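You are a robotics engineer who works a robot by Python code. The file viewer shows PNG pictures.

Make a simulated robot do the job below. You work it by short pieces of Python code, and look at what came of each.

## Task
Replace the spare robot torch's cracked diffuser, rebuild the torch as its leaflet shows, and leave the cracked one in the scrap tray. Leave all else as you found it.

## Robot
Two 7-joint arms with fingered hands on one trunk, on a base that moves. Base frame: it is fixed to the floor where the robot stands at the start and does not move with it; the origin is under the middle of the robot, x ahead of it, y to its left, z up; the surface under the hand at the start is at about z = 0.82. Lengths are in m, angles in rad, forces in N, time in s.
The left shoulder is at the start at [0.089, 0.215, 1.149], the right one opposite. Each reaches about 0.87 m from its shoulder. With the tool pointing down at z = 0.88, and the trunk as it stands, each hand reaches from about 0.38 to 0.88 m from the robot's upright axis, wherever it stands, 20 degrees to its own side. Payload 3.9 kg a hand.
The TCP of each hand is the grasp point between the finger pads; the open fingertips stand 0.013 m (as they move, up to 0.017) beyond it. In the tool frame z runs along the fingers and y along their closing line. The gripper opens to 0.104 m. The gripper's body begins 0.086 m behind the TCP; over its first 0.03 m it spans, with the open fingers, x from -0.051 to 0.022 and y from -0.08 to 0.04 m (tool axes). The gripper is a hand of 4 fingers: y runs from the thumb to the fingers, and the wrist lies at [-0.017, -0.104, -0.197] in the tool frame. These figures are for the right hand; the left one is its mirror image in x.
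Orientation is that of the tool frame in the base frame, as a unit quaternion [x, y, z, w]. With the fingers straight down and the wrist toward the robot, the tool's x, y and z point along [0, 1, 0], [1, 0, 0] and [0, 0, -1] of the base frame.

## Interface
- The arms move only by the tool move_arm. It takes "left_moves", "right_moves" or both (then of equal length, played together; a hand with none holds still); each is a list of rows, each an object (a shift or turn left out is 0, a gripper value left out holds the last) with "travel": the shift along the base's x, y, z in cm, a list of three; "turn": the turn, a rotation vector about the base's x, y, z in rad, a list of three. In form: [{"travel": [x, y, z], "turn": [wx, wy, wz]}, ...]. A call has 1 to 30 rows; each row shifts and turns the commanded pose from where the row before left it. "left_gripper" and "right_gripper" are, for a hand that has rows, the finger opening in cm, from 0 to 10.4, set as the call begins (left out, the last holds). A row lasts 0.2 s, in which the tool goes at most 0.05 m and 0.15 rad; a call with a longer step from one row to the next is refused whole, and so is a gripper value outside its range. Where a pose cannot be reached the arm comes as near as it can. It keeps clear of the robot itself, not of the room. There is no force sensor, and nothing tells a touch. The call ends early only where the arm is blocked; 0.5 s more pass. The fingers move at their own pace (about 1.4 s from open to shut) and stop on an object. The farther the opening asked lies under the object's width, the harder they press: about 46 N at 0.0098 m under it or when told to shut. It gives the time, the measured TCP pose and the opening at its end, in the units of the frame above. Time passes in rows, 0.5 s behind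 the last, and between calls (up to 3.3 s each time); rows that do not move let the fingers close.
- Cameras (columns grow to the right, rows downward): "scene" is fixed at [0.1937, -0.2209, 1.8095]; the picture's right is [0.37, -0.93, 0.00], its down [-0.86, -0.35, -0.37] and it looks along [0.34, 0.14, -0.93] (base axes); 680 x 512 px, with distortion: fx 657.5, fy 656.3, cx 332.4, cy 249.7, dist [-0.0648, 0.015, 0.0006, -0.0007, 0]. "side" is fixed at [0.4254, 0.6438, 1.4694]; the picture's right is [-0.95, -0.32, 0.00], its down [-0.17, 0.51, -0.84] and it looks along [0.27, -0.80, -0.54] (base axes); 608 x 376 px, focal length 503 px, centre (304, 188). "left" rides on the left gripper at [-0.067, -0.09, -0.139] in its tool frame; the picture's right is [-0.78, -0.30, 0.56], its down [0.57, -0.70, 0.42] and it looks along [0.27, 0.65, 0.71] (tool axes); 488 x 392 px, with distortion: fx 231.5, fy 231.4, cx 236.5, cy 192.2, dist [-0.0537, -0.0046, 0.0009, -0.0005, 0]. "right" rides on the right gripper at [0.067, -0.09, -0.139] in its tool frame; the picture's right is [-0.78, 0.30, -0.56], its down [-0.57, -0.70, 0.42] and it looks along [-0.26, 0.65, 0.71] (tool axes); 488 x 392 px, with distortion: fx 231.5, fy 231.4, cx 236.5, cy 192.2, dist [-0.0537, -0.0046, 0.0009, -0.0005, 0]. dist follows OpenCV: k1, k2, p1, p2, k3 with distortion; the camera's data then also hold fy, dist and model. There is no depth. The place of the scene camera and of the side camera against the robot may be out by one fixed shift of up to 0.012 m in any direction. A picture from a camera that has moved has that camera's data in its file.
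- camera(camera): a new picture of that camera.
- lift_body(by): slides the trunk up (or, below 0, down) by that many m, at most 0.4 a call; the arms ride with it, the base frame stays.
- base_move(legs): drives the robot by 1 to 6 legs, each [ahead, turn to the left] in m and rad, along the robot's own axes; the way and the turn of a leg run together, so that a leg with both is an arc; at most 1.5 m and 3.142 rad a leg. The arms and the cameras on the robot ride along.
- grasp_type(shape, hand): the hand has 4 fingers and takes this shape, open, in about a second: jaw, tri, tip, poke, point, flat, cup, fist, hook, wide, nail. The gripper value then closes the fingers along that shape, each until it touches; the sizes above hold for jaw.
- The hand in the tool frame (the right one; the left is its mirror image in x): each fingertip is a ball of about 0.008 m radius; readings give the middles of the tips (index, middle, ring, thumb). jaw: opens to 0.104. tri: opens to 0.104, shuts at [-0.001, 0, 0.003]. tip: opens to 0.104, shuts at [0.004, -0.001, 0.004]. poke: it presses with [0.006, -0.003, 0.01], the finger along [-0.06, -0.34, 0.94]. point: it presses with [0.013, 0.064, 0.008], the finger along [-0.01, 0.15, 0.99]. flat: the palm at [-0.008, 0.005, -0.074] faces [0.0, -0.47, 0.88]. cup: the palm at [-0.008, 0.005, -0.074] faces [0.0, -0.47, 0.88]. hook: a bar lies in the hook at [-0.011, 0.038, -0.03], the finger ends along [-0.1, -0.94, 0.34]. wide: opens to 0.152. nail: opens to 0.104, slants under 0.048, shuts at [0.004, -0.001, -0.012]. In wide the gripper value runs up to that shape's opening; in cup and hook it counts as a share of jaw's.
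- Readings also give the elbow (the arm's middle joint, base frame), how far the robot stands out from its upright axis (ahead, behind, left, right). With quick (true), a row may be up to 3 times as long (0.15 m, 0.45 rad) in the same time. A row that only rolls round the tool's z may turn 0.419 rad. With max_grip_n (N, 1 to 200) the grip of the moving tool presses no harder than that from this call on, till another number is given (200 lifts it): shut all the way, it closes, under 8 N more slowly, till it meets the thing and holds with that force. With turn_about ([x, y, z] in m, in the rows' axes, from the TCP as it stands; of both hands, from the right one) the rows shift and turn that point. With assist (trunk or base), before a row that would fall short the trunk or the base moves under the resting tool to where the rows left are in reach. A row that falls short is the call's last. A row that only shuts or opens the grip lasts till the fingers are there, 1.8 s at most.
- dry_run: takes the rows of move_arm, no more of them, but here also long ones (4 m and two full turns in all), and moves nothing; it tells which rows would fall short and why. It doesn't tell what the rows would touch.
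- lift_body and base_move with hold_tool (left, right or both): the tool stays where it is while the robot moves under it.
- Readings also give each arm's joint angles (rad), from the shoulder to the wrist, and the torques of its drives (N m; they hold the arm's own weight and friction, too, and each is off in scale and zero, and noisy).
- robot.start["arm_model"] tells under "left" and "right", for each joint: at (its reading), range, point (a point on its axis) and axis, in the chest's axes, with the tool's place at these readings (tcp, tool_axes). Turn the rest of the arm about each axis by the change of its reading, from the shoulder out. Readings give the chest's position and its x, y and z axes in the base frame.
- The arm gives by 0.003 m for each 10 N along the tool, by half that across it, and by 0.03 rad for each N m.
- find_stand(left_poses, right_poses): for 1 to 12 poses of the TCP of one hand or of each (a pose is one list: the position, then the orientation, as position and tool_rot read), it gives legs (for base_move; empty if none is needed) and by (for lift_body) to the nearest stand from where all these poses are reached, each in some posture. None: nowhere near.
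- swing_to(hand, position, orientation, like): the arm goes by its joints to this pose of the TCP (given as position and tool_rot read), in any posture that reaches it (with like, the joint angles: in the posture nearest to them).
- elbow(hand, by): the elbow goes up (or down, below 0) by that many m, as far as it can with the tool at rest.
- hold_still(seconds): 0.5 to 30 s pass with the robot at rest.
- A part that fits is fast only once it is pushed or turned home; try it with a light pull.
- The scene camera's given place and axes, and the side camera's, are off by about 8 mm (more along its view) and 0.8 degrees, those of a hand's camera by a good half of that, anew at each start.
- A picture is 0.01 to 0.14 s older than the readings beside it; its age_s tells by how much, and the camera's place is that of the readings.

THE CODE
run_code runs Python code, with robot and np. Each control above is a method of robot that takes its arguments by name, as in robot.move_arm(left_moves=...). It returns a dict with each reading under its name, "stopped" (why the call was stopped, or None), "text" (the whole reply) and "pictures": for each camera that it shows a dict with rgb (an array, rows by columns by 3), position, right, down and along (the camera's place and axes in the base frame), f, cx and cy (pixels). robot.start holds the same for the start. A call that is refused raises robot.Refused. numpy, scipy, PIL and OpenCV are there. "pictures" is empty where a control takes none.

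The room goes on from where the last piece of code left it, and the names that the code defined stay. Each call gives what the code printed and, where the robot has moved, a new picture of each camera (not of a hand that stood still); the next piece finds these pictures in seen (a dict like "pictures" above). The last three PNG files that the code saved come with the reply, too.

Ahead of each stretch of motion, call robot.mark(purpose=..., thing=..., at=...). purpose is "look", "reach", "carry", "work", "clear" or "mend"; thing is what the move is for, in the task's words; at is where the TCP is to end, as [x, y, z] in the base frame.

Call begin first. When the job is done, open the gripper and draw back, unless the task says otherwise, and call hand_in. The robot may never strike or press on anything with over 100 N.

Request:
begin()

```text
The code runs in /workdir/runs/start0.
t: 0.0
left_position: [0.5991, -0.0399, 1.2062]
left_tool_rot: [0.708, 0.707, 0.0, 0.0]
left_grip_width: 0.1035
left_shape: jaw
left_fingertips: [[-0.012, 0.0587, 0.0031], [0.0106, 0.0594, 0.0043], [0.0353, 0.0598, -0.0002], [-0.0005, -0.0598, 0.0013]]
left_joint angles: [1.927, 0.672, -1.086, 1.154, -1.806, 1.621, -2.267]
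left_joint torques: [15.36, 6.33, 7.65, -2.21, 0.12, -0.61, 0.15]
left_elbow: [0.346, 0.2608, 1.2781]
right_position: [0.4721, -0.3816, 1.2032]
right_tool_rot: [0.707, 0.707, -0.001, 0.0]
right_grip_width: 0.1034
right_shape: jaw
right_fingertips: [[0.0123, 0.0596, 0.0031], [-0.0104, 0.0604, 0.0042], [-0.0352, 0.0583, -0.0001], [0.0002, -0.0602, 0.0013]]
right_joint angles: [0.677, 1.278, 0.314, 2.042, 1.375, -2.007, 0.559]
right_joint torques: [13.16, 13.92, 7.71, -0.49, -0.64, 0.67, 0.01]
right_elbow: [0.204, -0.4832, 1.1012]
trunk travel left (down, up): [-0.575, 0.365]
robot x, y, heading: [0.0036, -0.0002, -0.002]
stands out: [0.676, 0.235, 0.333, 0.564]
chest position: [0.0006, -0.0005, 1.1219]
chest axes: [[1.0, 0.0, -0.0002], [0.0, 1.0, 0.0001], [0.0002, -0.0001, 1.0]]
at 0 s; pictures: scene, right, left, side
```

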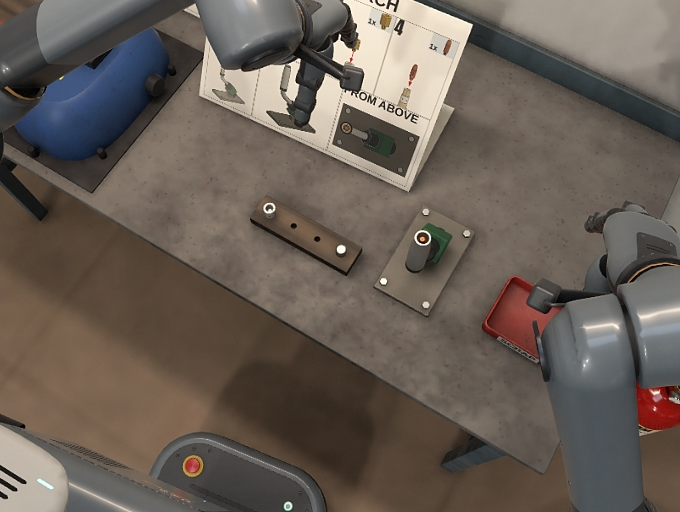

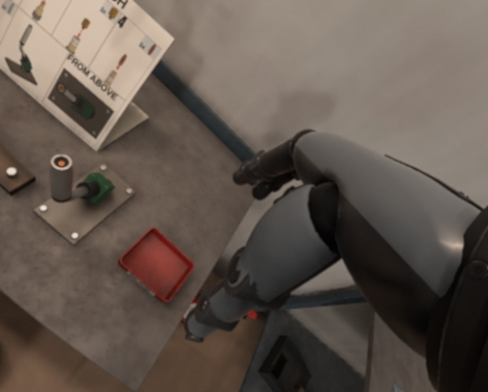

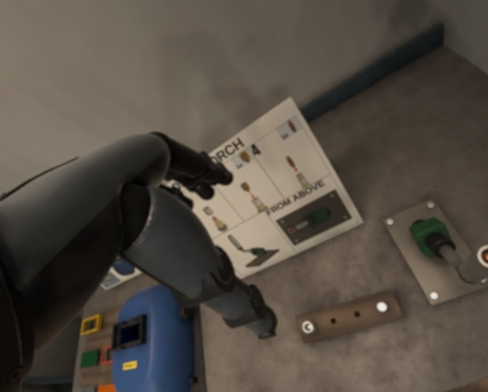

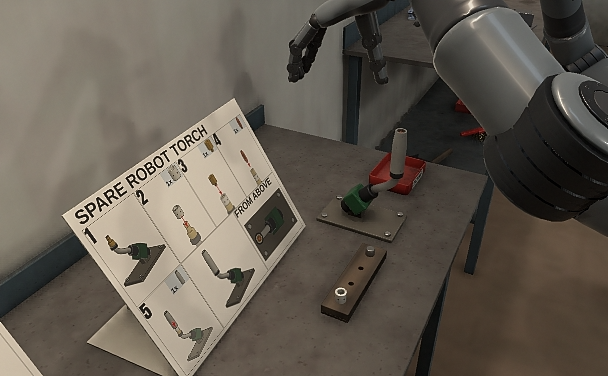

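```python
from PIL import Image
import cv2
P=robot.start["pictures"]
for k,v in P.items():
    print(k,{a:(b if a!='rgb' else b.shape) for a,b in v.items()})
print({k:v for k,v in robot.start.items() if k not in('pictures','text')})
def crop(p,box,s,name):
    im=Image.fromarray(p['rgb']).crop(box)
    im=im.resize((int(im.width*s),int(im.height*s)),Image.LANCZOS); im.save(name)
crop(P['side'],(50,90,320,376),4,'a.png')
crop(P['scene'],(190,0,490,200),4,'b.png')
crop(P['scene'],(230,170,560,380),4,'c.png')
```

```text
scene {'position': array([ 0.1937, -0.2209,  1.8095]), 'right': array([ 0.3746, -0.9272,  0.    ]), 'down': array([-0.8623, -0.3484, -0.3674]), 'along': array([ 0.3406,  0.1376, -0.9301]), 'f': 657.5, 'cx': 332.4, 'cy': 249.7, 'fy': 656.3, 'dist': array([-0.0648,  0.015 ,  0.0006, -0.0007,  0.    ]), 'model': 'radial', 'age_s': 0.039, 'rgb': (512, 680, 3)}
right {'position': array([ 0.3814, -0.3143,  1.3413]), 'right': array([ 0.2974, -0.7761,  0.556 ]), 'down': array([-0.7007, -0.573 , -0.425 ]), 'along': array([ 0.6485, -0.2632, -0.7142]), 'f': 231.5, 'cx': 236.5, 'cy': 192.2, 'fy': 231.4, 'dist': array([-0.0537, -0.0046,  0.0009, -0.0005,  0.    ]), 'model': 'radial', 'age_s': 0.036, 'rgb': (392, 488, 3)}
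left {'position': array([ 0.5108, -0.1076,  1.3447]), 'right': array([-0.2961, -0.7767, -0.556 ]), 'down': array([-0.7015,  0.5719, -0.4254]), 'along': array([ 0.6483,  0.2641, -0.7141]), 'f': 231.5, 'cx': 236.5, 'cy': 192.2, 'fy': 231.4, 'dist': array([-0.0537, -0.0046,  0.0009, -0.0005,  0.    ]), 'model': 'radial', 'age_s': 0.027, 'rgb': (392, 488, 3)}
side {'position': array([0.4254, 0.6438, 1.4694]), 'right': array([-0.9488, -0.316 ,  0.    ]), 'down': array([-0.1711,  0.5137, -0.8408]), 'along': array([ 0.2656, -0.7977, -0.5414]), 'f': 503.4, 'cx': 304.0, 'cy': 188.0, 'age_s': 0.046, 'rgb': (376, 608, 3)}
{'stopped': None, 't': 0.0, 'left_position': [0.5991, -0.0399, 1.2062], 'left_tool_rot': [0.708, 0.707, 0.0, 0.0], 'left_grip_width': 0.1035, 'left_shape': 'jaw', 'left_fingertips': [[-0.012, 0.0587, 0.0031], [0.0106, 0.0594, 0.0043], [0.0353, 0.0598, -0.0002], [-0.0005, -0.0598, 0.0013]], 'left_joint angles': [1.927, 0.672, -1.086, 1.154, -1.806, 1.621, -2.267], 'left_joint torques': [15.36, 6.33, 7.65, -2.21, 0.12, -0.61, 0.15], 'left_elbow': [0.346, 0.2608, 1.2781], 'right_position': [0.4721, -0.3816, 1.2032], 'right_tool_rot': [0.707, 0.707, -0.001, 0.0], 'right_grip_width': 0.1034, 'right_shape': 'jaw', 'right_fingertips': [[0.0123, 0.0596, 0.0031], [-0.0104, 0.0604, 0.0042], [-0.0352, 0.0583, -0.0001], [0.0002, -0.0602, 0.0013]], 'right_joint angles': [0.677, 1.278, 0.314, 2.042, 1.375, -2.007, 0.559], 'right_joint torques': [13.16, 13.92, 7.71, -0.49, -0.64, 0.67, 0.01], 'right_elbow': [0.204, -0.4832, 1.1012], 'trunk travel left (down, up)': [-0.575, 0.365], 'robot x, y, heading': [0.0036, -0.0002, -0.002], 'stands out': [0.676, 0.235, 0.333, 0.564], 'chest position': [0.0006, -0.0005, 1.1219], 'chest axes': [[1.0, 0.0, -0.0002], [0.0, 1.0, 0.0001], [0.0002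, -0.0001, 1.0]], 'arm_model': {'left': {'at': [1.92649, 0.67125, -1.08629, 1.15314, -1.80642, 1.62071, -2.26648], 'range': [[-1.15192, 2.96706], [-0.40143, 2.56563], [-2.56563, 2.56563], [0.03491, 2.51327], [-2.86234, 2.86234], [-2.00713, 2.00713], [-3.00197, 3.00197]], 'point': [[0.0698, 0.1537, 0.0001], [0.089, 0.215, 0.0265], [0.1648, 0.2368, 0.0627], [0.3457, 0.2592, 0.1556], [0.4203, 0.194, 0.21], [0.4941, -0.0231, 0.2802], [0.5272, -0.0231, 0.2363]], 'axis': [[0.0001, -0.9554, -0.2954], [-0.3484, -0.2769, 0.8955], [-0.8734, -0.2508, -0.4174], [0.4668, -0.1871, -0.8644], [-0.4811, 0.7664, -0.4257], [0.6126, 0.6412, 0.4621], [-0.6023, 0.0002, 0.7983]], 'slides': [False, False, False, False, False, False, False], 'tcp': [0.5987, -0.04, 0.0837], 'tool_axes': [[-0.0002, 1.0, -0.0003], [1.0, 0.0002, 0.0006], [0.0006, -0.0004, -1.0]]}, 'right': {'at': [0.67684, 1.27688, 0.31346, 2.04204, 1.37619, -2.00765, 0.55885], 'range': [[-1.15192, 2.96706], [-0.40143, 2.56563], [-2.56563, 2.56563], [0.03491, 2.51327], [-2.86234, 2.86234], [-2.00713, 2.00713], [-3.00197, 3.00197]], 'point': [[0.0698, -0.1534, 0.0001], [0.0827, -0.2216, 0.0044], [0.1131, -0.3014, -0.0105], [0.2013, -0.4857, -0.0211], [0.2576, -0.4568, 0.0726], [0.3669, -0.3976, 0.2778], [0.4, -0.3976, 0.2338]], 'axis': [[-0.0001, -0.9553, 0.2956], [-0.7794, -0.1852, -0.5985], [0.3506, -0.9207, -0.1717], [-0.7343, -0.384, 0.5598], [0.3588, 0.4805, 0.8002], [0.4234, -0.8478, 0.3193], [0.602, -0.0001, -0.7985]], 'slides': [False, False, False, False, False, False, False], 'tcp': [0.4713, -0.3808, 0.0812], 'tool_axes': [[0.0, 1.0, -0.0001], [1.0, 0.0, 0.0002], [0.0002, -0.0001, -1.0]]}}}
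at 0 s; pictures: a.png, b.png, c.png
```

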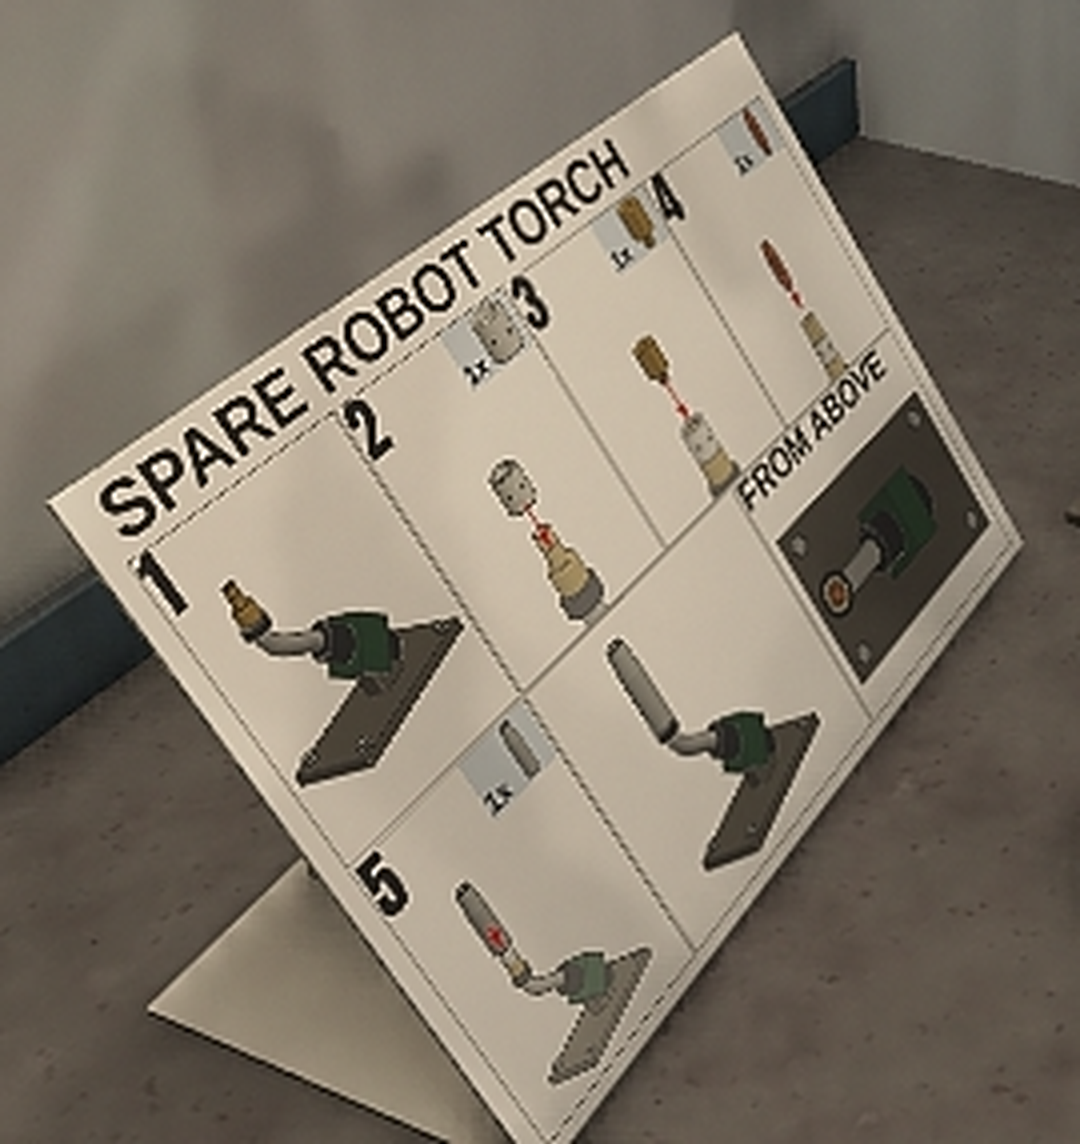

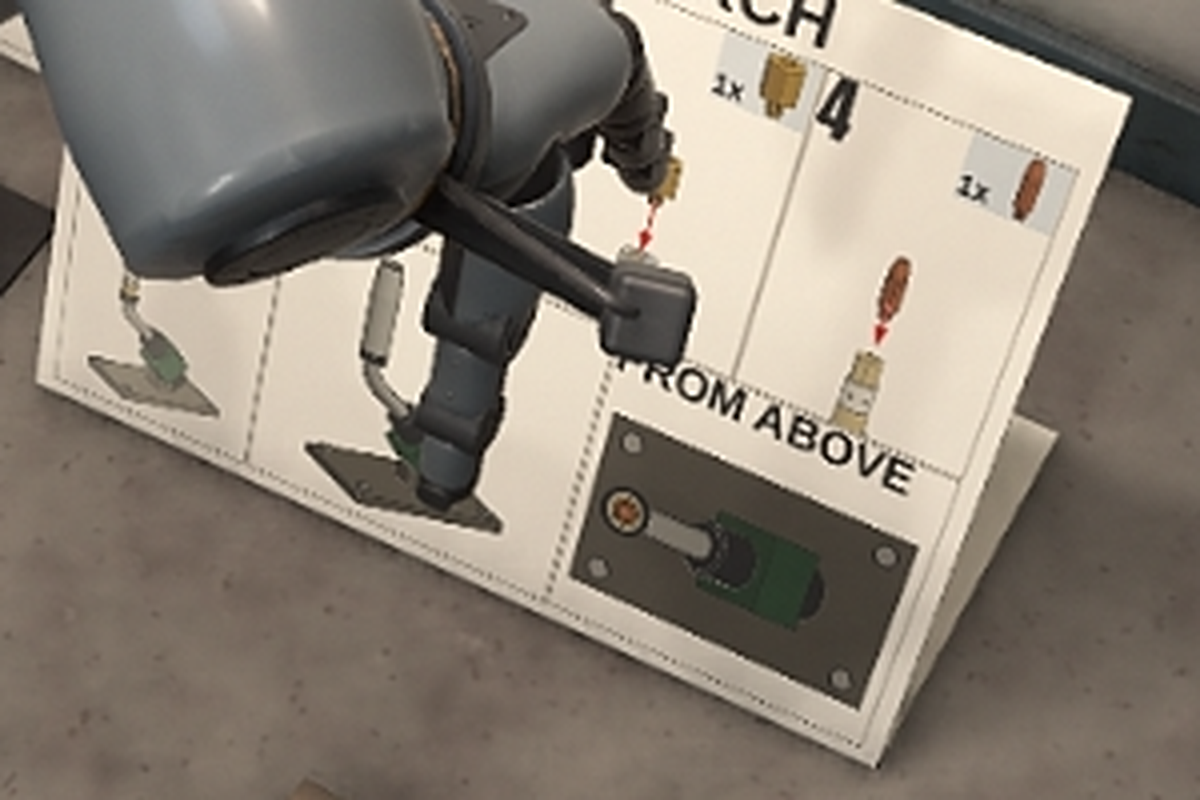

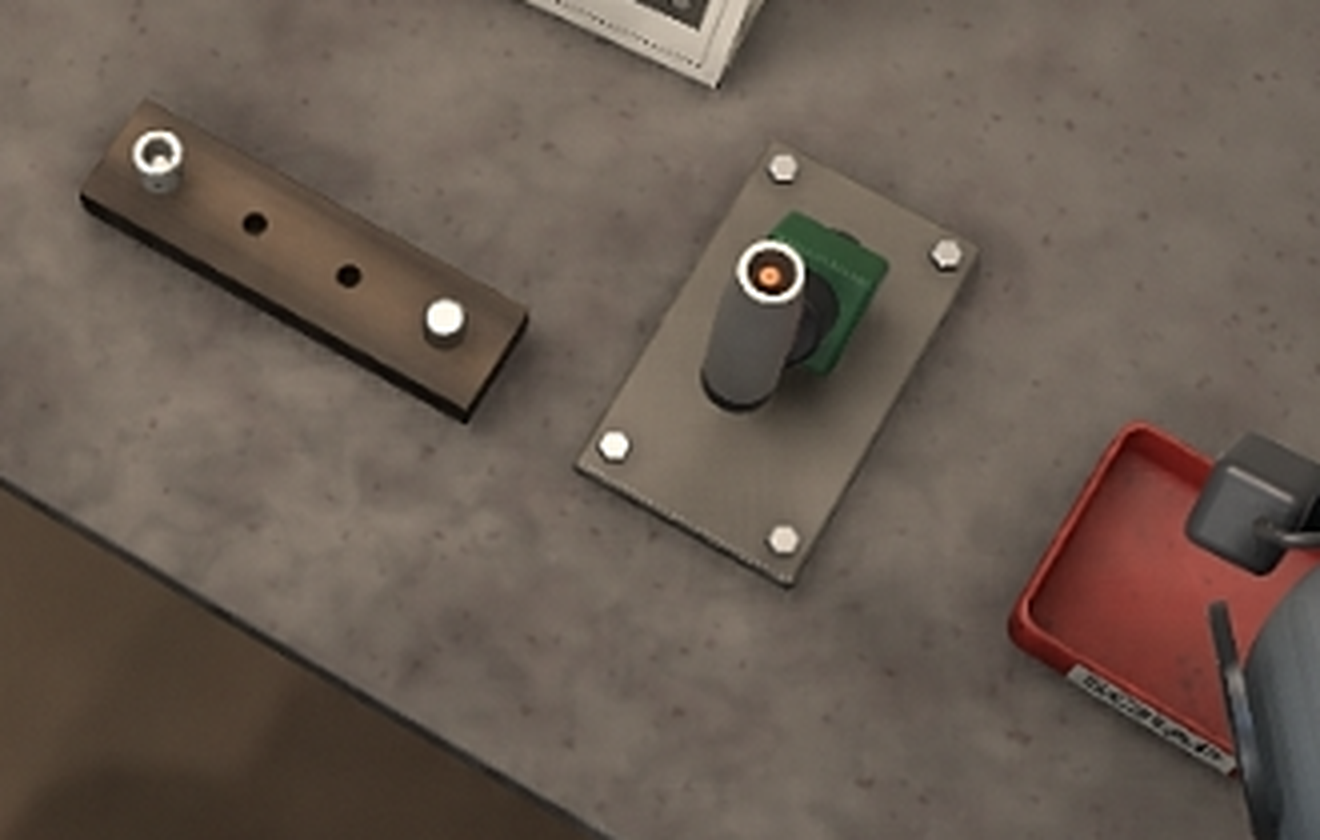

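```python
crop(P['side'],(300,110,440,330),6,'a.png')
crop(P['right'],(0,130,220,320),6,'b.png')
crop(P['left'],(280,180,488,360),6,'c.png')
```

```text
at 0 s; pictures: a.png, b.png, c.png
```

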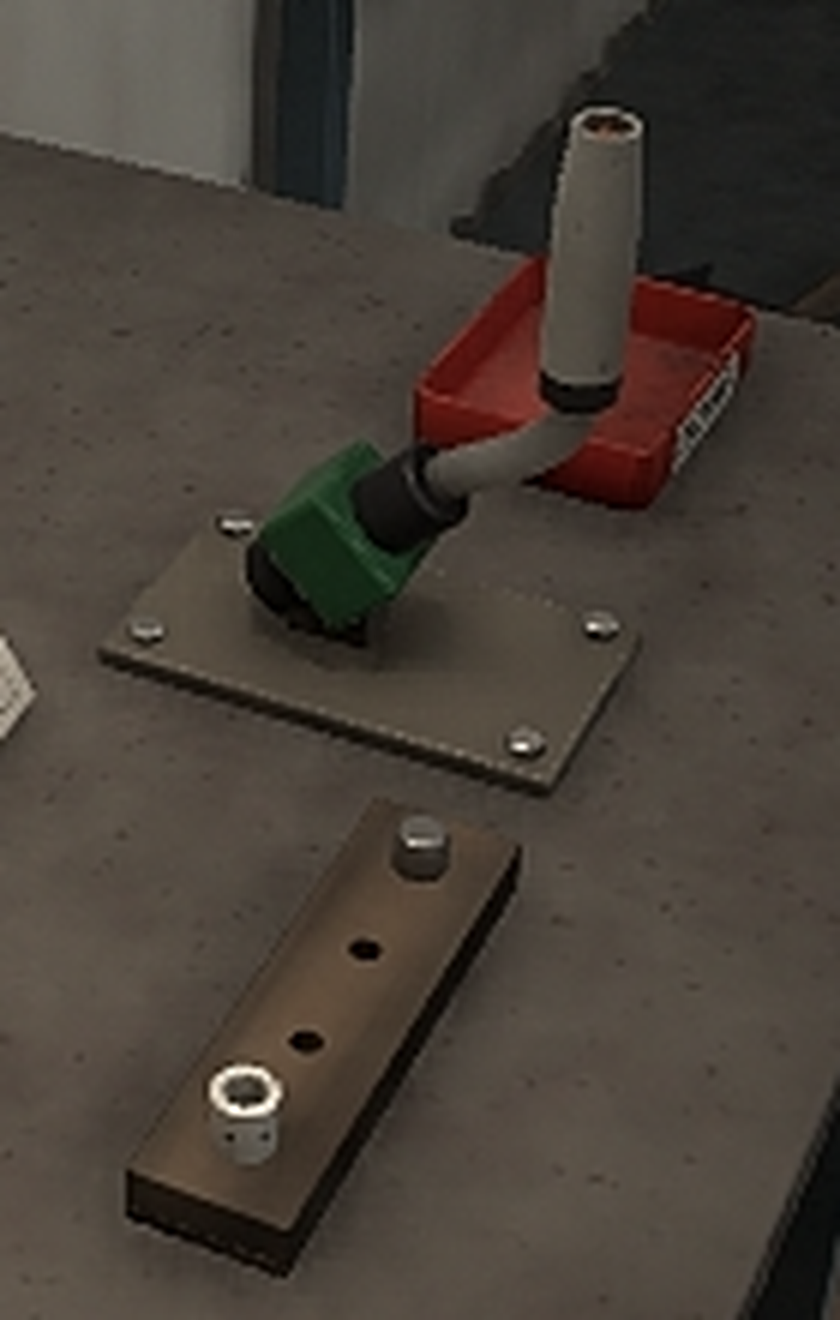

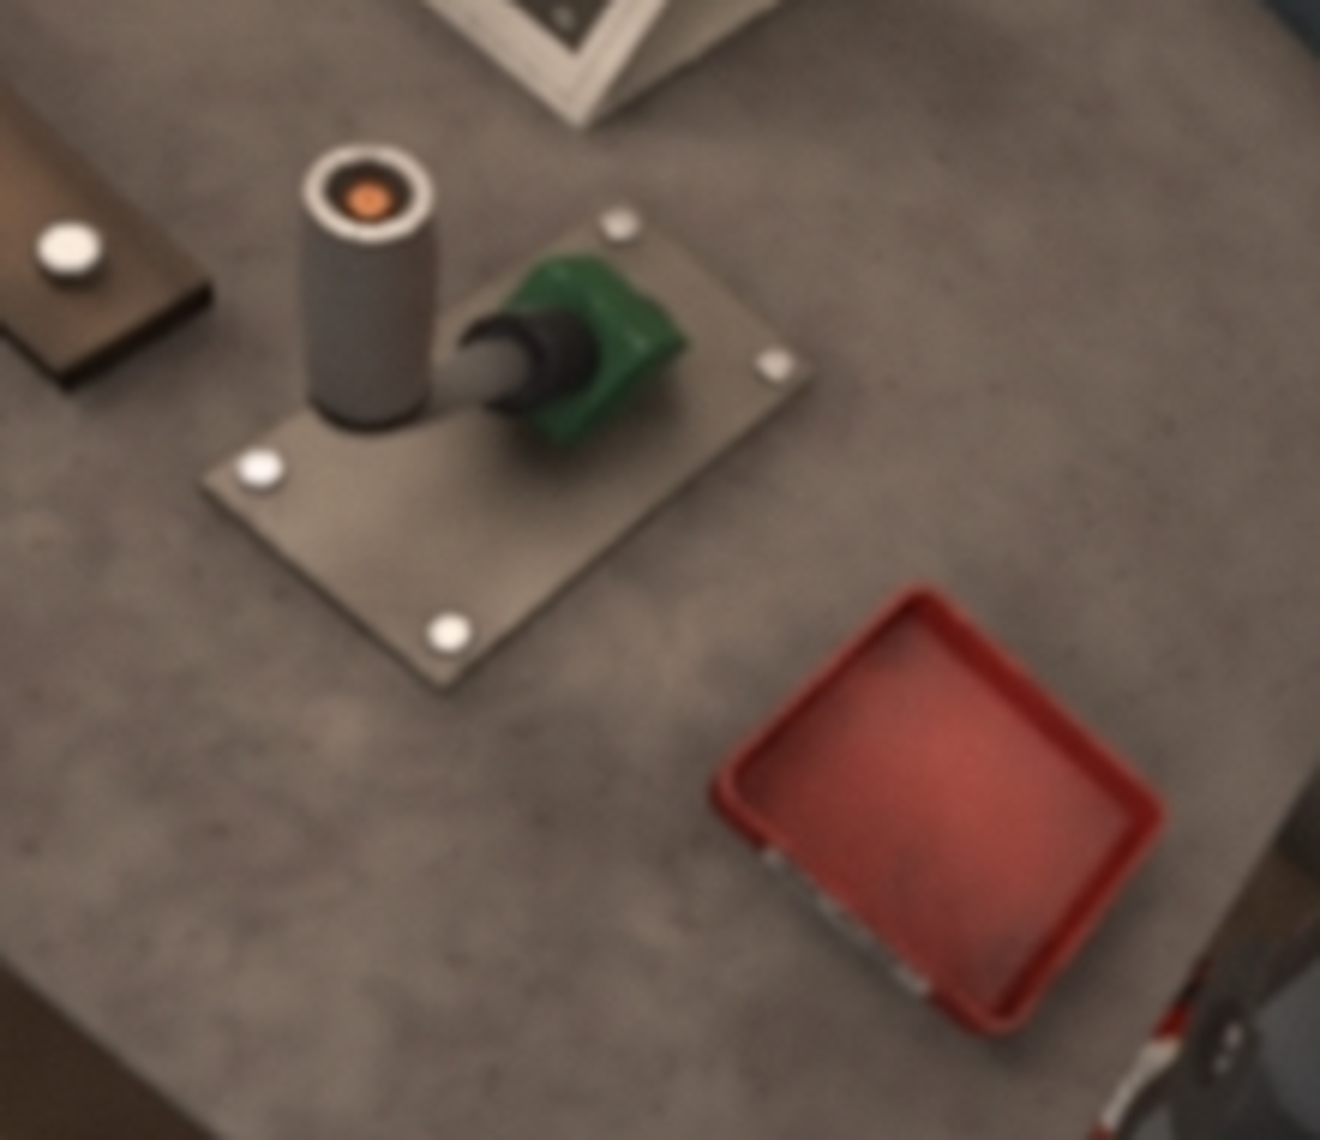

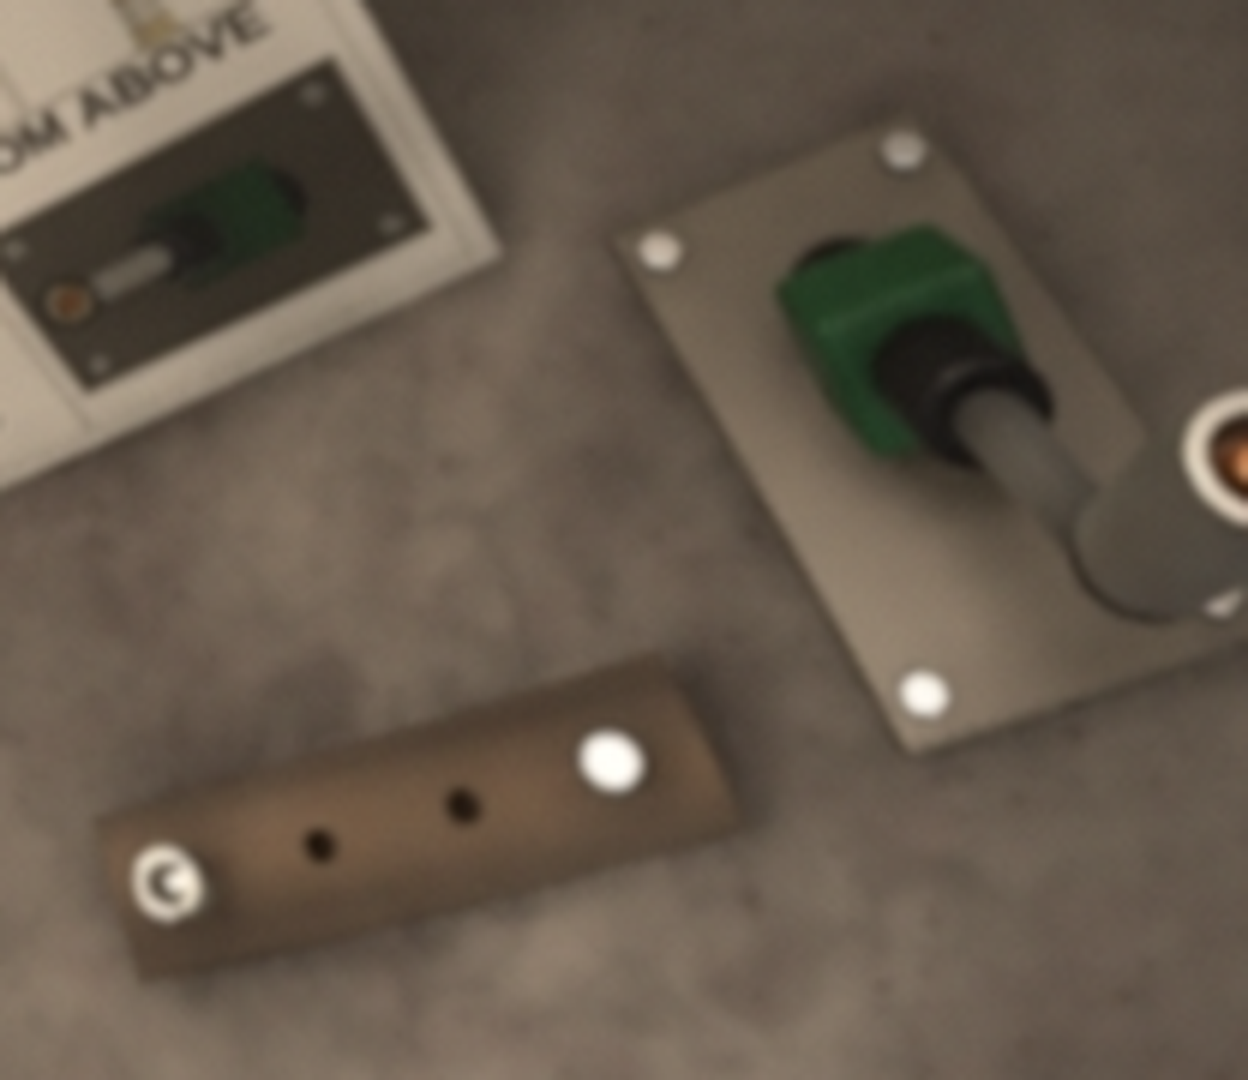

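```python
from scipy.spatial.transform import Rotation as Rot
from scipy.optimize import least_squares
np.set_printoptions(precision=4,suppress=True,linewidth=160)
CORR={k:np.zeros(6) for k in P}
def campose(p,cam,corr=None):
    c=CORR[cam] if corr is None else corr
    R=np.array([p['right'],p['down'],p['along']],float).T
    u,_,vt=np.linalg.svd(R); R=u@vt
    return np.array(p['position'])+R@c[:3], R@Rot.from_rotvec(c[3:]).as_matrix()
def intr(p):
    return np.array([[p['f'],0,p['cx']],[0,p.get('fy',p['f']),p['cy']],[0,0,1.]]),np.array(p.get('dist',np.zeros(5)),float)
def proj(p,cam,X,corr=None):
    t,R=campose(p,cam,corr); K,d=intr(p)
    Xc=(np.atleast_2d(X)-t)@R
    x=Xc[:,0]/Xc[:,2]; y=Xc[:,1]/Xc[:,2]; r2=x*x+y*y
    k=1+d[0]*r2+d[1]*r2**2+d[4]*r2**3
    xd=x*k+2*d[2]*x*y+d[3]*(r2+2*x*x); yd=y*k+d[2]*(r2+2*y*y)+2*d[3]*x*y
    o=np.c_[K[0,0]*xd+K[0,2],K[1,1]*yd+K[1,2]]
    return o[0] if np.ndim(X)==1 else o
def ray(p,cam,uv):
    t,R=campose(p,cam); K,d=intr(p)
    n=cv2.undistortPointsIter(np.array([[uv]],float),K,d,None,None,(3,100,1e-10))[0,0]
    v=R@np.array([n[0],n[1],1]); return t,v/np.linalg.norm(v)
def onz(p,cam,uv,z):
    t,v=ray(p,cam,uv); return t+v*(z-t[2])/v[2]
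def tri(rs):
    A=np.zeros((3,3));b=np.zeros(3)
    for t,v in rs:
        M=np.eye(3)-np.outer(v,v);A+=M;b+=M@t
    return np.linalg.solve(A,b)
OBS=[]
def add(p,cam,org,s,d,sig=0.4):
    for n,(x,y) in d.items(): OBS.append((p,cam,n,np.array([org[0]+x/s-0.5,org[1]+y/s-0.5]),sig))
add(P['scene'],'scene',(230,170),4,dict(noz=(771,272),peg=(445,317),h1=(348,276),h2=(255,223),dif=(157,152),FL=(783,167),FR=(946,254),NL=(614,445),NR=(783,539)))
add(P['side'],'side',(300,110),6,dict(noz=(606,124),peg=(422,830),h1=(366,949),h2=(306,1042),dif=(245,1090),FL=(147,629),FR=(236,522),NL=(525,741),NR=(601,624)))
add(P['right'],'right',(0,130),6,dict(noz=(368,192),peg=(69,247),FL=(619,224),FR=(775,364),NL=(260,467),NR=(449,632)))
add(P['left'],'left',(280,180),6,dict(peg=(611,761),h1=(462,806),h2=(319,845),dif=(167,882),FL=(659,251),FR=(903,149),NL=(923,693)))
PT={}
def bundle(show=True):
    names=sorted({o[2] for o in OBS}); cams=list(CORR)
    for n in names:
        if n not in PT: PT[n]=tri([ray(o[0],o[1],o[3]) for o in OBS if o[2]==n])
    x0=np.r_[np.concatenate([CORR[c] for c in cams]),np.concatenate([PT[n] for n in names])]
    def f(x):
        C={c:x[6*i:6*i+6] for i,c in enumerate(cams)}; X={n:x[24+3*i:27+3*i] for i,n in enumerate(names)}
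        r=[(proj(p,c,X[n],C[c])-uv)/s for p,c,n,uv,s in OBS]
        for c in cams:
            k=1 if c in('scene','side') else 0.55
            r.append(C[c]/(k*np.array([.006,.006,.009,.009,.009,.009])))
        for a in ('FR','NL','NR'): r.append([(X[a][2]-X['FL'][2])/0.0002])
        r.append([(X['h1'][2]-X['h2'][2])/0.0002])
        return np.concatenate(r)
    s=least_squares(f,x0,x_scale=0.01); cov=np.linalg.inv(s.jac.T@s.jac); sd=np.sqrt(np.diag(cov))
    for i,c in enumerate(cams): CORR[c]=s.x[6*i:6*i+6]
    for i,n in enumerate(names): PT[n]=s.x[24+3*i:27+3*i]
    if show:
        print('cost',s.cost,len(s.fun))
        for c in cams: print(c,CORR[c])
        for i,n in enumerate(names): print(n,PT[n],sd[24+3*i:27+3*i])
bundle()
for p,c,n,uv,s in OBS: print(c,n,proj(p,c,PT[n])-uv)
```

```text
cost 8.01420048909043 90
scene [-0.0035  0.0069 -0.0063  0.0056 -0.0033  0.0079]
right [ 0.0039 -0.0042  0.0034 -0.0027 -0.0003 -0.0024]
left [ 0.0006  0.0029  0.0007 -0.0028  0.0004  0.0035]
side [ 0.0021  0.0025  0.0057 -0.0006 -0.0053  0.0092]
FL [ 0.6623 -0.1874  0.8435] [0.004  0.0029 0.0061]
FR [ 0.6499 -0.2614  0.8435] [0.0039 0.003  0.0061]
NL [ 0.5244 -0.1644  0.8435] [0.0032 0.0028 0.0061]
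NR [ 0.5117 -0.2382  0.8435] [0.0032 0.0029 0.0061]
dif [0.5653 0.0453 0.8676] [0.0033 0.0032 0.0054]
h1 [ 0.5506 -0.0421  0.8486] [0.0033 0.0029 0.0056]
h2 [0.5582 0.0016 0.8485] [0.0033 0.0031 0.0056]
noz [ 0.523  -0.203   1.0521] [0.003  0.0025 0.0044]
peg [ 0.5433 -0.0861  0.8621] [0.0032 0.0028 0.0057]
scene noz [-0.0031  0.2299]
scene peg [-0.0771 -0.1024]
scene h1 [ 0.0522 -0.0016]
scene h2 [-0.125   0.0251]
scene dif [0.1252 0.0088]
scene FL [-0.0886 -0.1205]
scene FR [ 0.2431 -0.0697]
scene NL [-0.0439 -0.1483]
scene NR [-0.1003  0.1626]
side noz [0.1838 0.1588]
side peg [0.1222 0.0339]
side h1 [-0.1054  0.1122]
side h2 [-0.0457 -0.1512]
side dif [0.0639 0.0345]
side FL [-0.0663 -0.0849]
side FR [-0.0232  0.0777]
side NL [ 0.033  -0.0851]
side NR [-0.1797 -0.0887]
right noz [ 0.1603 -0.3205]
right peg [-0.0905  0.0948]
right FL [-0.0258  0.153 ]
right FR [-0.112   0.0094]
right NL [0.0259 0.1633]
right NR [ 0.0402 -0.0157]
left peg [ 0.0391 -0.2106]
left h1 [0.0748 0.0587]
left h2 [ 0.0251 -0.0123]
left dif [-0.133   0.0342]
left FL [0.0739 0.0105]
left FR [-0.0313  0.1674]
left NL [-0.0324  0.0434]
at 0 s; pictures: none, as the robot has not moved
```

```python
from PIL import ImageDraw
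def circ(c,r,n=48,ax=(0,0,1)):
    ax=np.array(ax,float);ax/=np.linalg.norm(ax);u=np.cross([0,1,0],ax);u/=np.linalg.norm(u);v=np.cross(ax,u)
    a=np.linspace(0,2*np.pi,n+1); return np.array(c)+r*(np.outer(np.cos(a),u)+np.outer(np.sin(a),v))
def view(p,cam,X,half,s,curves=(),gain=1.0):
    uv=proj(p,cam,np.array(X,float)); h=half if np.ndim(half) else (half,half)
    x0,y0=int(round(uv[0]-h[0])),int(round(uv[1]-h[1]))
    a=np.clip(p['rgb'].astype(float)*gain,0,255).astype(np.uint8)
    im=Image.fromarray(a).crop((x0,y0,x0+2*h[0],y0+2*h[1])).resize((2*h[0]*s,2*h[1]*s),Image.BICUBIC)
    d=ImageDraw.Draw(im)
    for c in curves:
        q=(proj(p,cam,np.atleast_2d(c))-[x0,y0]+0.5)*s
        if len(q)==1: d.ellipse([q[0,0]-2,q[0,1]-2,q[0,0]+2,q[0,1]+2],fill=(0,255,0))
        else:
            for z in q: d.ellipse([z[0]-1,z[1]-1,z[0]+1,z[1]+1],fill=(0,255,255))
    print(cam,'origin',(x0,y0),'scale',s)
    return im
def hcat(ims,name):
    W=sum(i.width for i in ims);H=max(i.height for i in ims);o=Image.new('RGB',(W,H));x=0
    for i in ims:o.paste(i,(x,0));x+=i.width
    o.save(name)
N=PT['noz']
cv=[circ(N,0.0112),circ(N-[0,0,0.03],0.013),circ(N-[0,0,0.088],0.013)]
hcat([view(P[c],c,N-[0,0,0.045],(20,38),11,cv,1.4) for c in('scene','side','right')],'a.png')
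# leaflet from the side camera
src=np.float32([[50+48/4,90+500/4],[50+738/4,90+32/4],[50+1022/4,90+543/4],[50+556/4,90+1160/4]])-0.5
H=cv2.getPerspectiveTransform(src,np.float32([[0,0],[1300,0],[1300,920],[0,920]]))
Image.fromarray(np.clip(cv2.warpPerspective(P['side']['rgb'],H,(1300,920),flags=cv2.INTER_CUBIC)*1.4,0,255).astype(np.uint8)).save('b.png')
for n,uv in dict(tray1=(230+1135/4,170+425/4),tray2=(230+1012/4,170+625/4)).items(): print(n,onz(P['scene'],'scene',uv,0.855))
for uv in [(920,590),(715,790),(995,1030),(1162,815)]: print(onz(P['right'],'right',(uv[0]/6-.5,130+uv[1]/6-.5),0.855))
print('leaflet',[onz(P['scene'],'scene',uv,0.83) for uv in [(199,95),(409,191)]], tri([ray(P['scene'],'scene',(472,24)),ray(P['side'],'side',(234,98))]))
print('table edge',[onz(P['scene'],'scene',uv,0.83) for uv in [(100,212),(543,473)]])
```

```text
scene origin (398, 213) scale 11
side origin (378, 114) scale 11
right origin (41, 141) scale 11
tray1 [ 0.6015 -0.3517  0.855 ]
tray2 [ 0.5072 -0.3303  0.855 ]
[ 0.6002 -0.3512  0.855 ]
[ 0.5076 -0.3317  0.855 ]
[ 0.4847 -0.4486  0.855 ]
[ 0.5752 -0.4697  0.855 ]
leaflet [array([0.7397, 0.2633, 0.83  ]), array([ 0.6944, -0.1499,  0.83  ])] [ 0.8364 -0.1656  1.0921]
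table edge [array([0.47  , 0.3153, 0.83  ]), array([ 0.3388, -0.4779,  0.83  ])]
at 0 s; pictures: a.png, b.png
```

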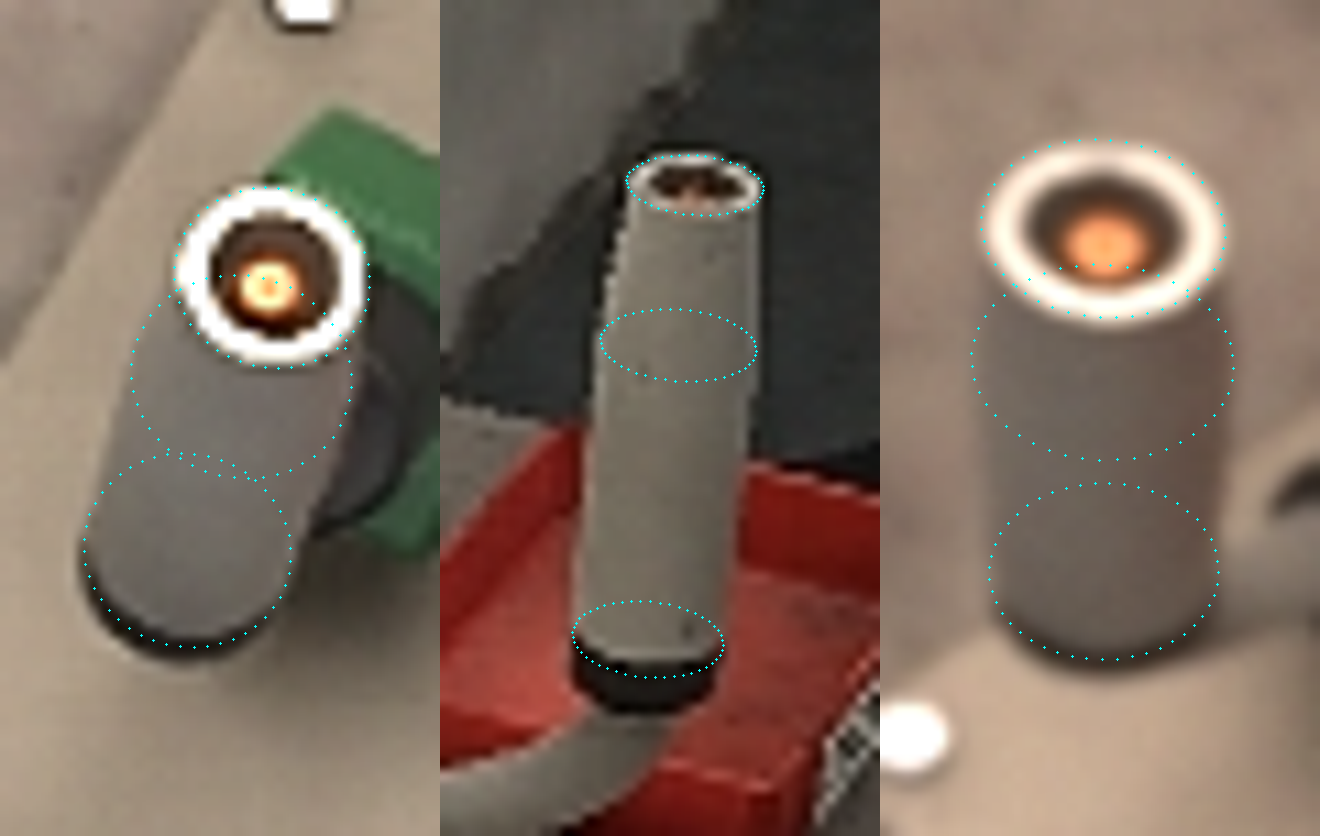

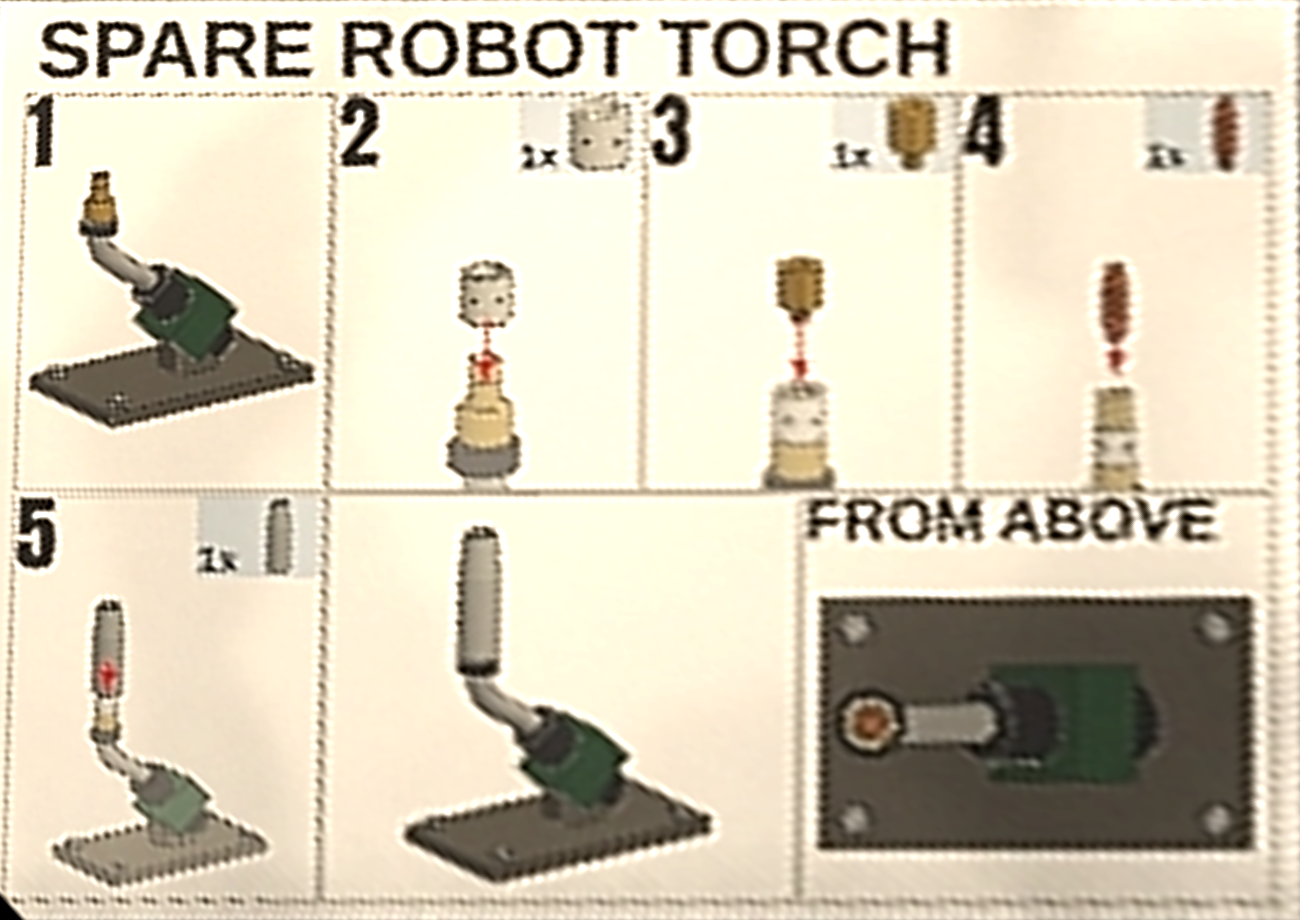

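```python
R0=Rot.from_matrix(np.array([[0,1,0],[1,0,0],[0,0,-1.]]).T)
def RY(deg): return Rot.from_euler('z',deg,degrees=True)*R0
LAST=robot.start
CMD={h:[np.array(LAST[h+'_position']),R0] for h in('left','right')}
from scipy.interpolate import PchipInterpolator
def plan(h,wps,Rg=None,v=0.04,w=0.13,n=None,start=None,round_=0.02,tspan=(0,1)):
    p0,Ra=start or CMD[h]; Rg=Ra if Rg is None else Rg
    pts=np.array([p0]+[np.array(x,float) for x in wps])
    # round the corners
    dense=[pts[0]]
    for i in range(1,len(pts)-1):
        a,b,c=pts[i-1],pts[i],pts[i+1]; la,lc=np.linalg.norm(b-a),np.linalg.norm(c-b)
        r=min(round_,la/2,lc/2); A=b+(a-b)/la*r; C=b+(c-b)/lc*r
        for t in np.linspace(0,1,12): dense.append((1-t)**2*A+2*t*(1-t)*b+t*t*C)
    dense.append(pts[-1]); dense=np.array(dense)
    s=np.r_[0,np.cumsum(np.linalg.norm(np.diff(dense,axis=0),axis=1)+1e-9)]; L=s[-1]
    rv=(Rg*Ra.inv()).as_rotvec(); ang=np.linalg.norm(rv)/(tspan[1]-tspan[0])
    if n is None:
        n=int(np.ceil(max(L/v,ang/w)-1e-6)); n=max(1,n+(2 if n>2 else 0))
    wt=np.ones(n)
    if n>4: wt[[0,-1]]=0.35; wt[[1,-2]]=0.75
    u=np.r_[0,np.cumsum(wt)]/wt.sum()
    X=np.array([np.interp(u*L,s,dense[:,k]) for k in range(3)]).T
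    ur=np.clip((u-tspan[0])/(tspan[1]-tspan[0]),0,1)
    return [dict(travel=((X[i+1]-X[i])*100).tolist(),turn=(rv*(ur[i+1]-ur[i])).tolist()) for i in range(n)]
LOG=[]
def rep(h,r=None):
    r=r or LAST; p=np.array(r[h+'_position']); R=Rot.from_quat(r[h+'_tool_rot'])
    print(h,'t',r['t'],'pos',p,'err mm',((p-CMD[h][0])*1000).round(1),'rot err',(R*CMD[h][1].inv()).as_rotvec().round(4),'w',r[h+'_grip_width'],'stopped',r['stopped'])
    print('   tips',r[h+'_fingertips'],'\n   q',r[h+'_joint angles'],'tau',r[h+'_joint torques'],'chest',r['chest position'])
def run(left=None,right=None,lg=None,rg=None,quiet=False,**kw):
    global LAST
    a={}
    if left is not None and right is not None:
        n=max(len(left),len(right)); Z=dict(travel=[0,0,0],turn=[0,0,0])
        left=left+[Z]*(n-len(left)); right=right+[Z]*(n-len(right))
    for h,rows,g in(('left',left,lg),('right',right,rg)):
        if rows is not None:
            a[h+'_moves']=rows
            if g is not None: a[h+'_gripper']=g
    LAST=robot.move_arm(**a,**kw); LOG.append(LAST)
    for h,rows in(('left',left),('right',right)):
        if rows is None: continue
        for r in rows:
            CMD[h][0]=CMD[h][0]+np.array(r.get('travel',[0,0,0]))/100; CMD[h][1]=Rot.from_rotvec(r.get('turn',[0,0,0]))*CMD[h][1]
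        if not quiet: rep(h)
    if LAST['stopped']: print(LAST['text'])
    return LAST
def seq(h,poses):
    rows=[];st=CMD[h]
    for p,y in poses:
        rows+=plan(h,[p],RY(y),n=2,start=st); st=[np.array(p),RY(y)]
    return rows
print(robot.dry_run(left_moves=seq('left',[((0.523,-0.203,1.10),-70),((0.523,-0.203,1.015),-70),((0.523,-0.203,1.125),-70),((0.40,0.22,1.05),-60)]))['text'])
print(robot.dry_run(right_moves=seq('right',[((0.523,-0.203,1.08),75),((0.523,-0.203,0.99),75),((0.55,-0.04,1.05),75),((0.55,-0.04,0.87),75),((0.565,0.045,0.86),75)]))['text'])
```

```text
left hand would fall short: row 2, 3, 4, 5, 6, 7, 8 (row 2: joint 7 at its end (1 is at the shoulder); short by 0.045 m and 0.262 rad; another posture of the arm reaches the last pose; with assist the robot looks for a place from which the rows are in reach)
left fingertips at the last pose, as now bent (base frame): [[0.419, 0.163, 1.047], [0.439, 0.173, 1.046], [0.46, 0.185, 1.05], [0.37, 0.272, 1.049]]
every row is in reach
right fingertips at the last pose, as now bent (base frame): [[0.568, 0.106, 0.857], [0.591, 0.101, 0.856], [0.614, 0.094, 0.86], [0.549, -0.012, 0.859]]
at 0 s; pictures: scene, side
```

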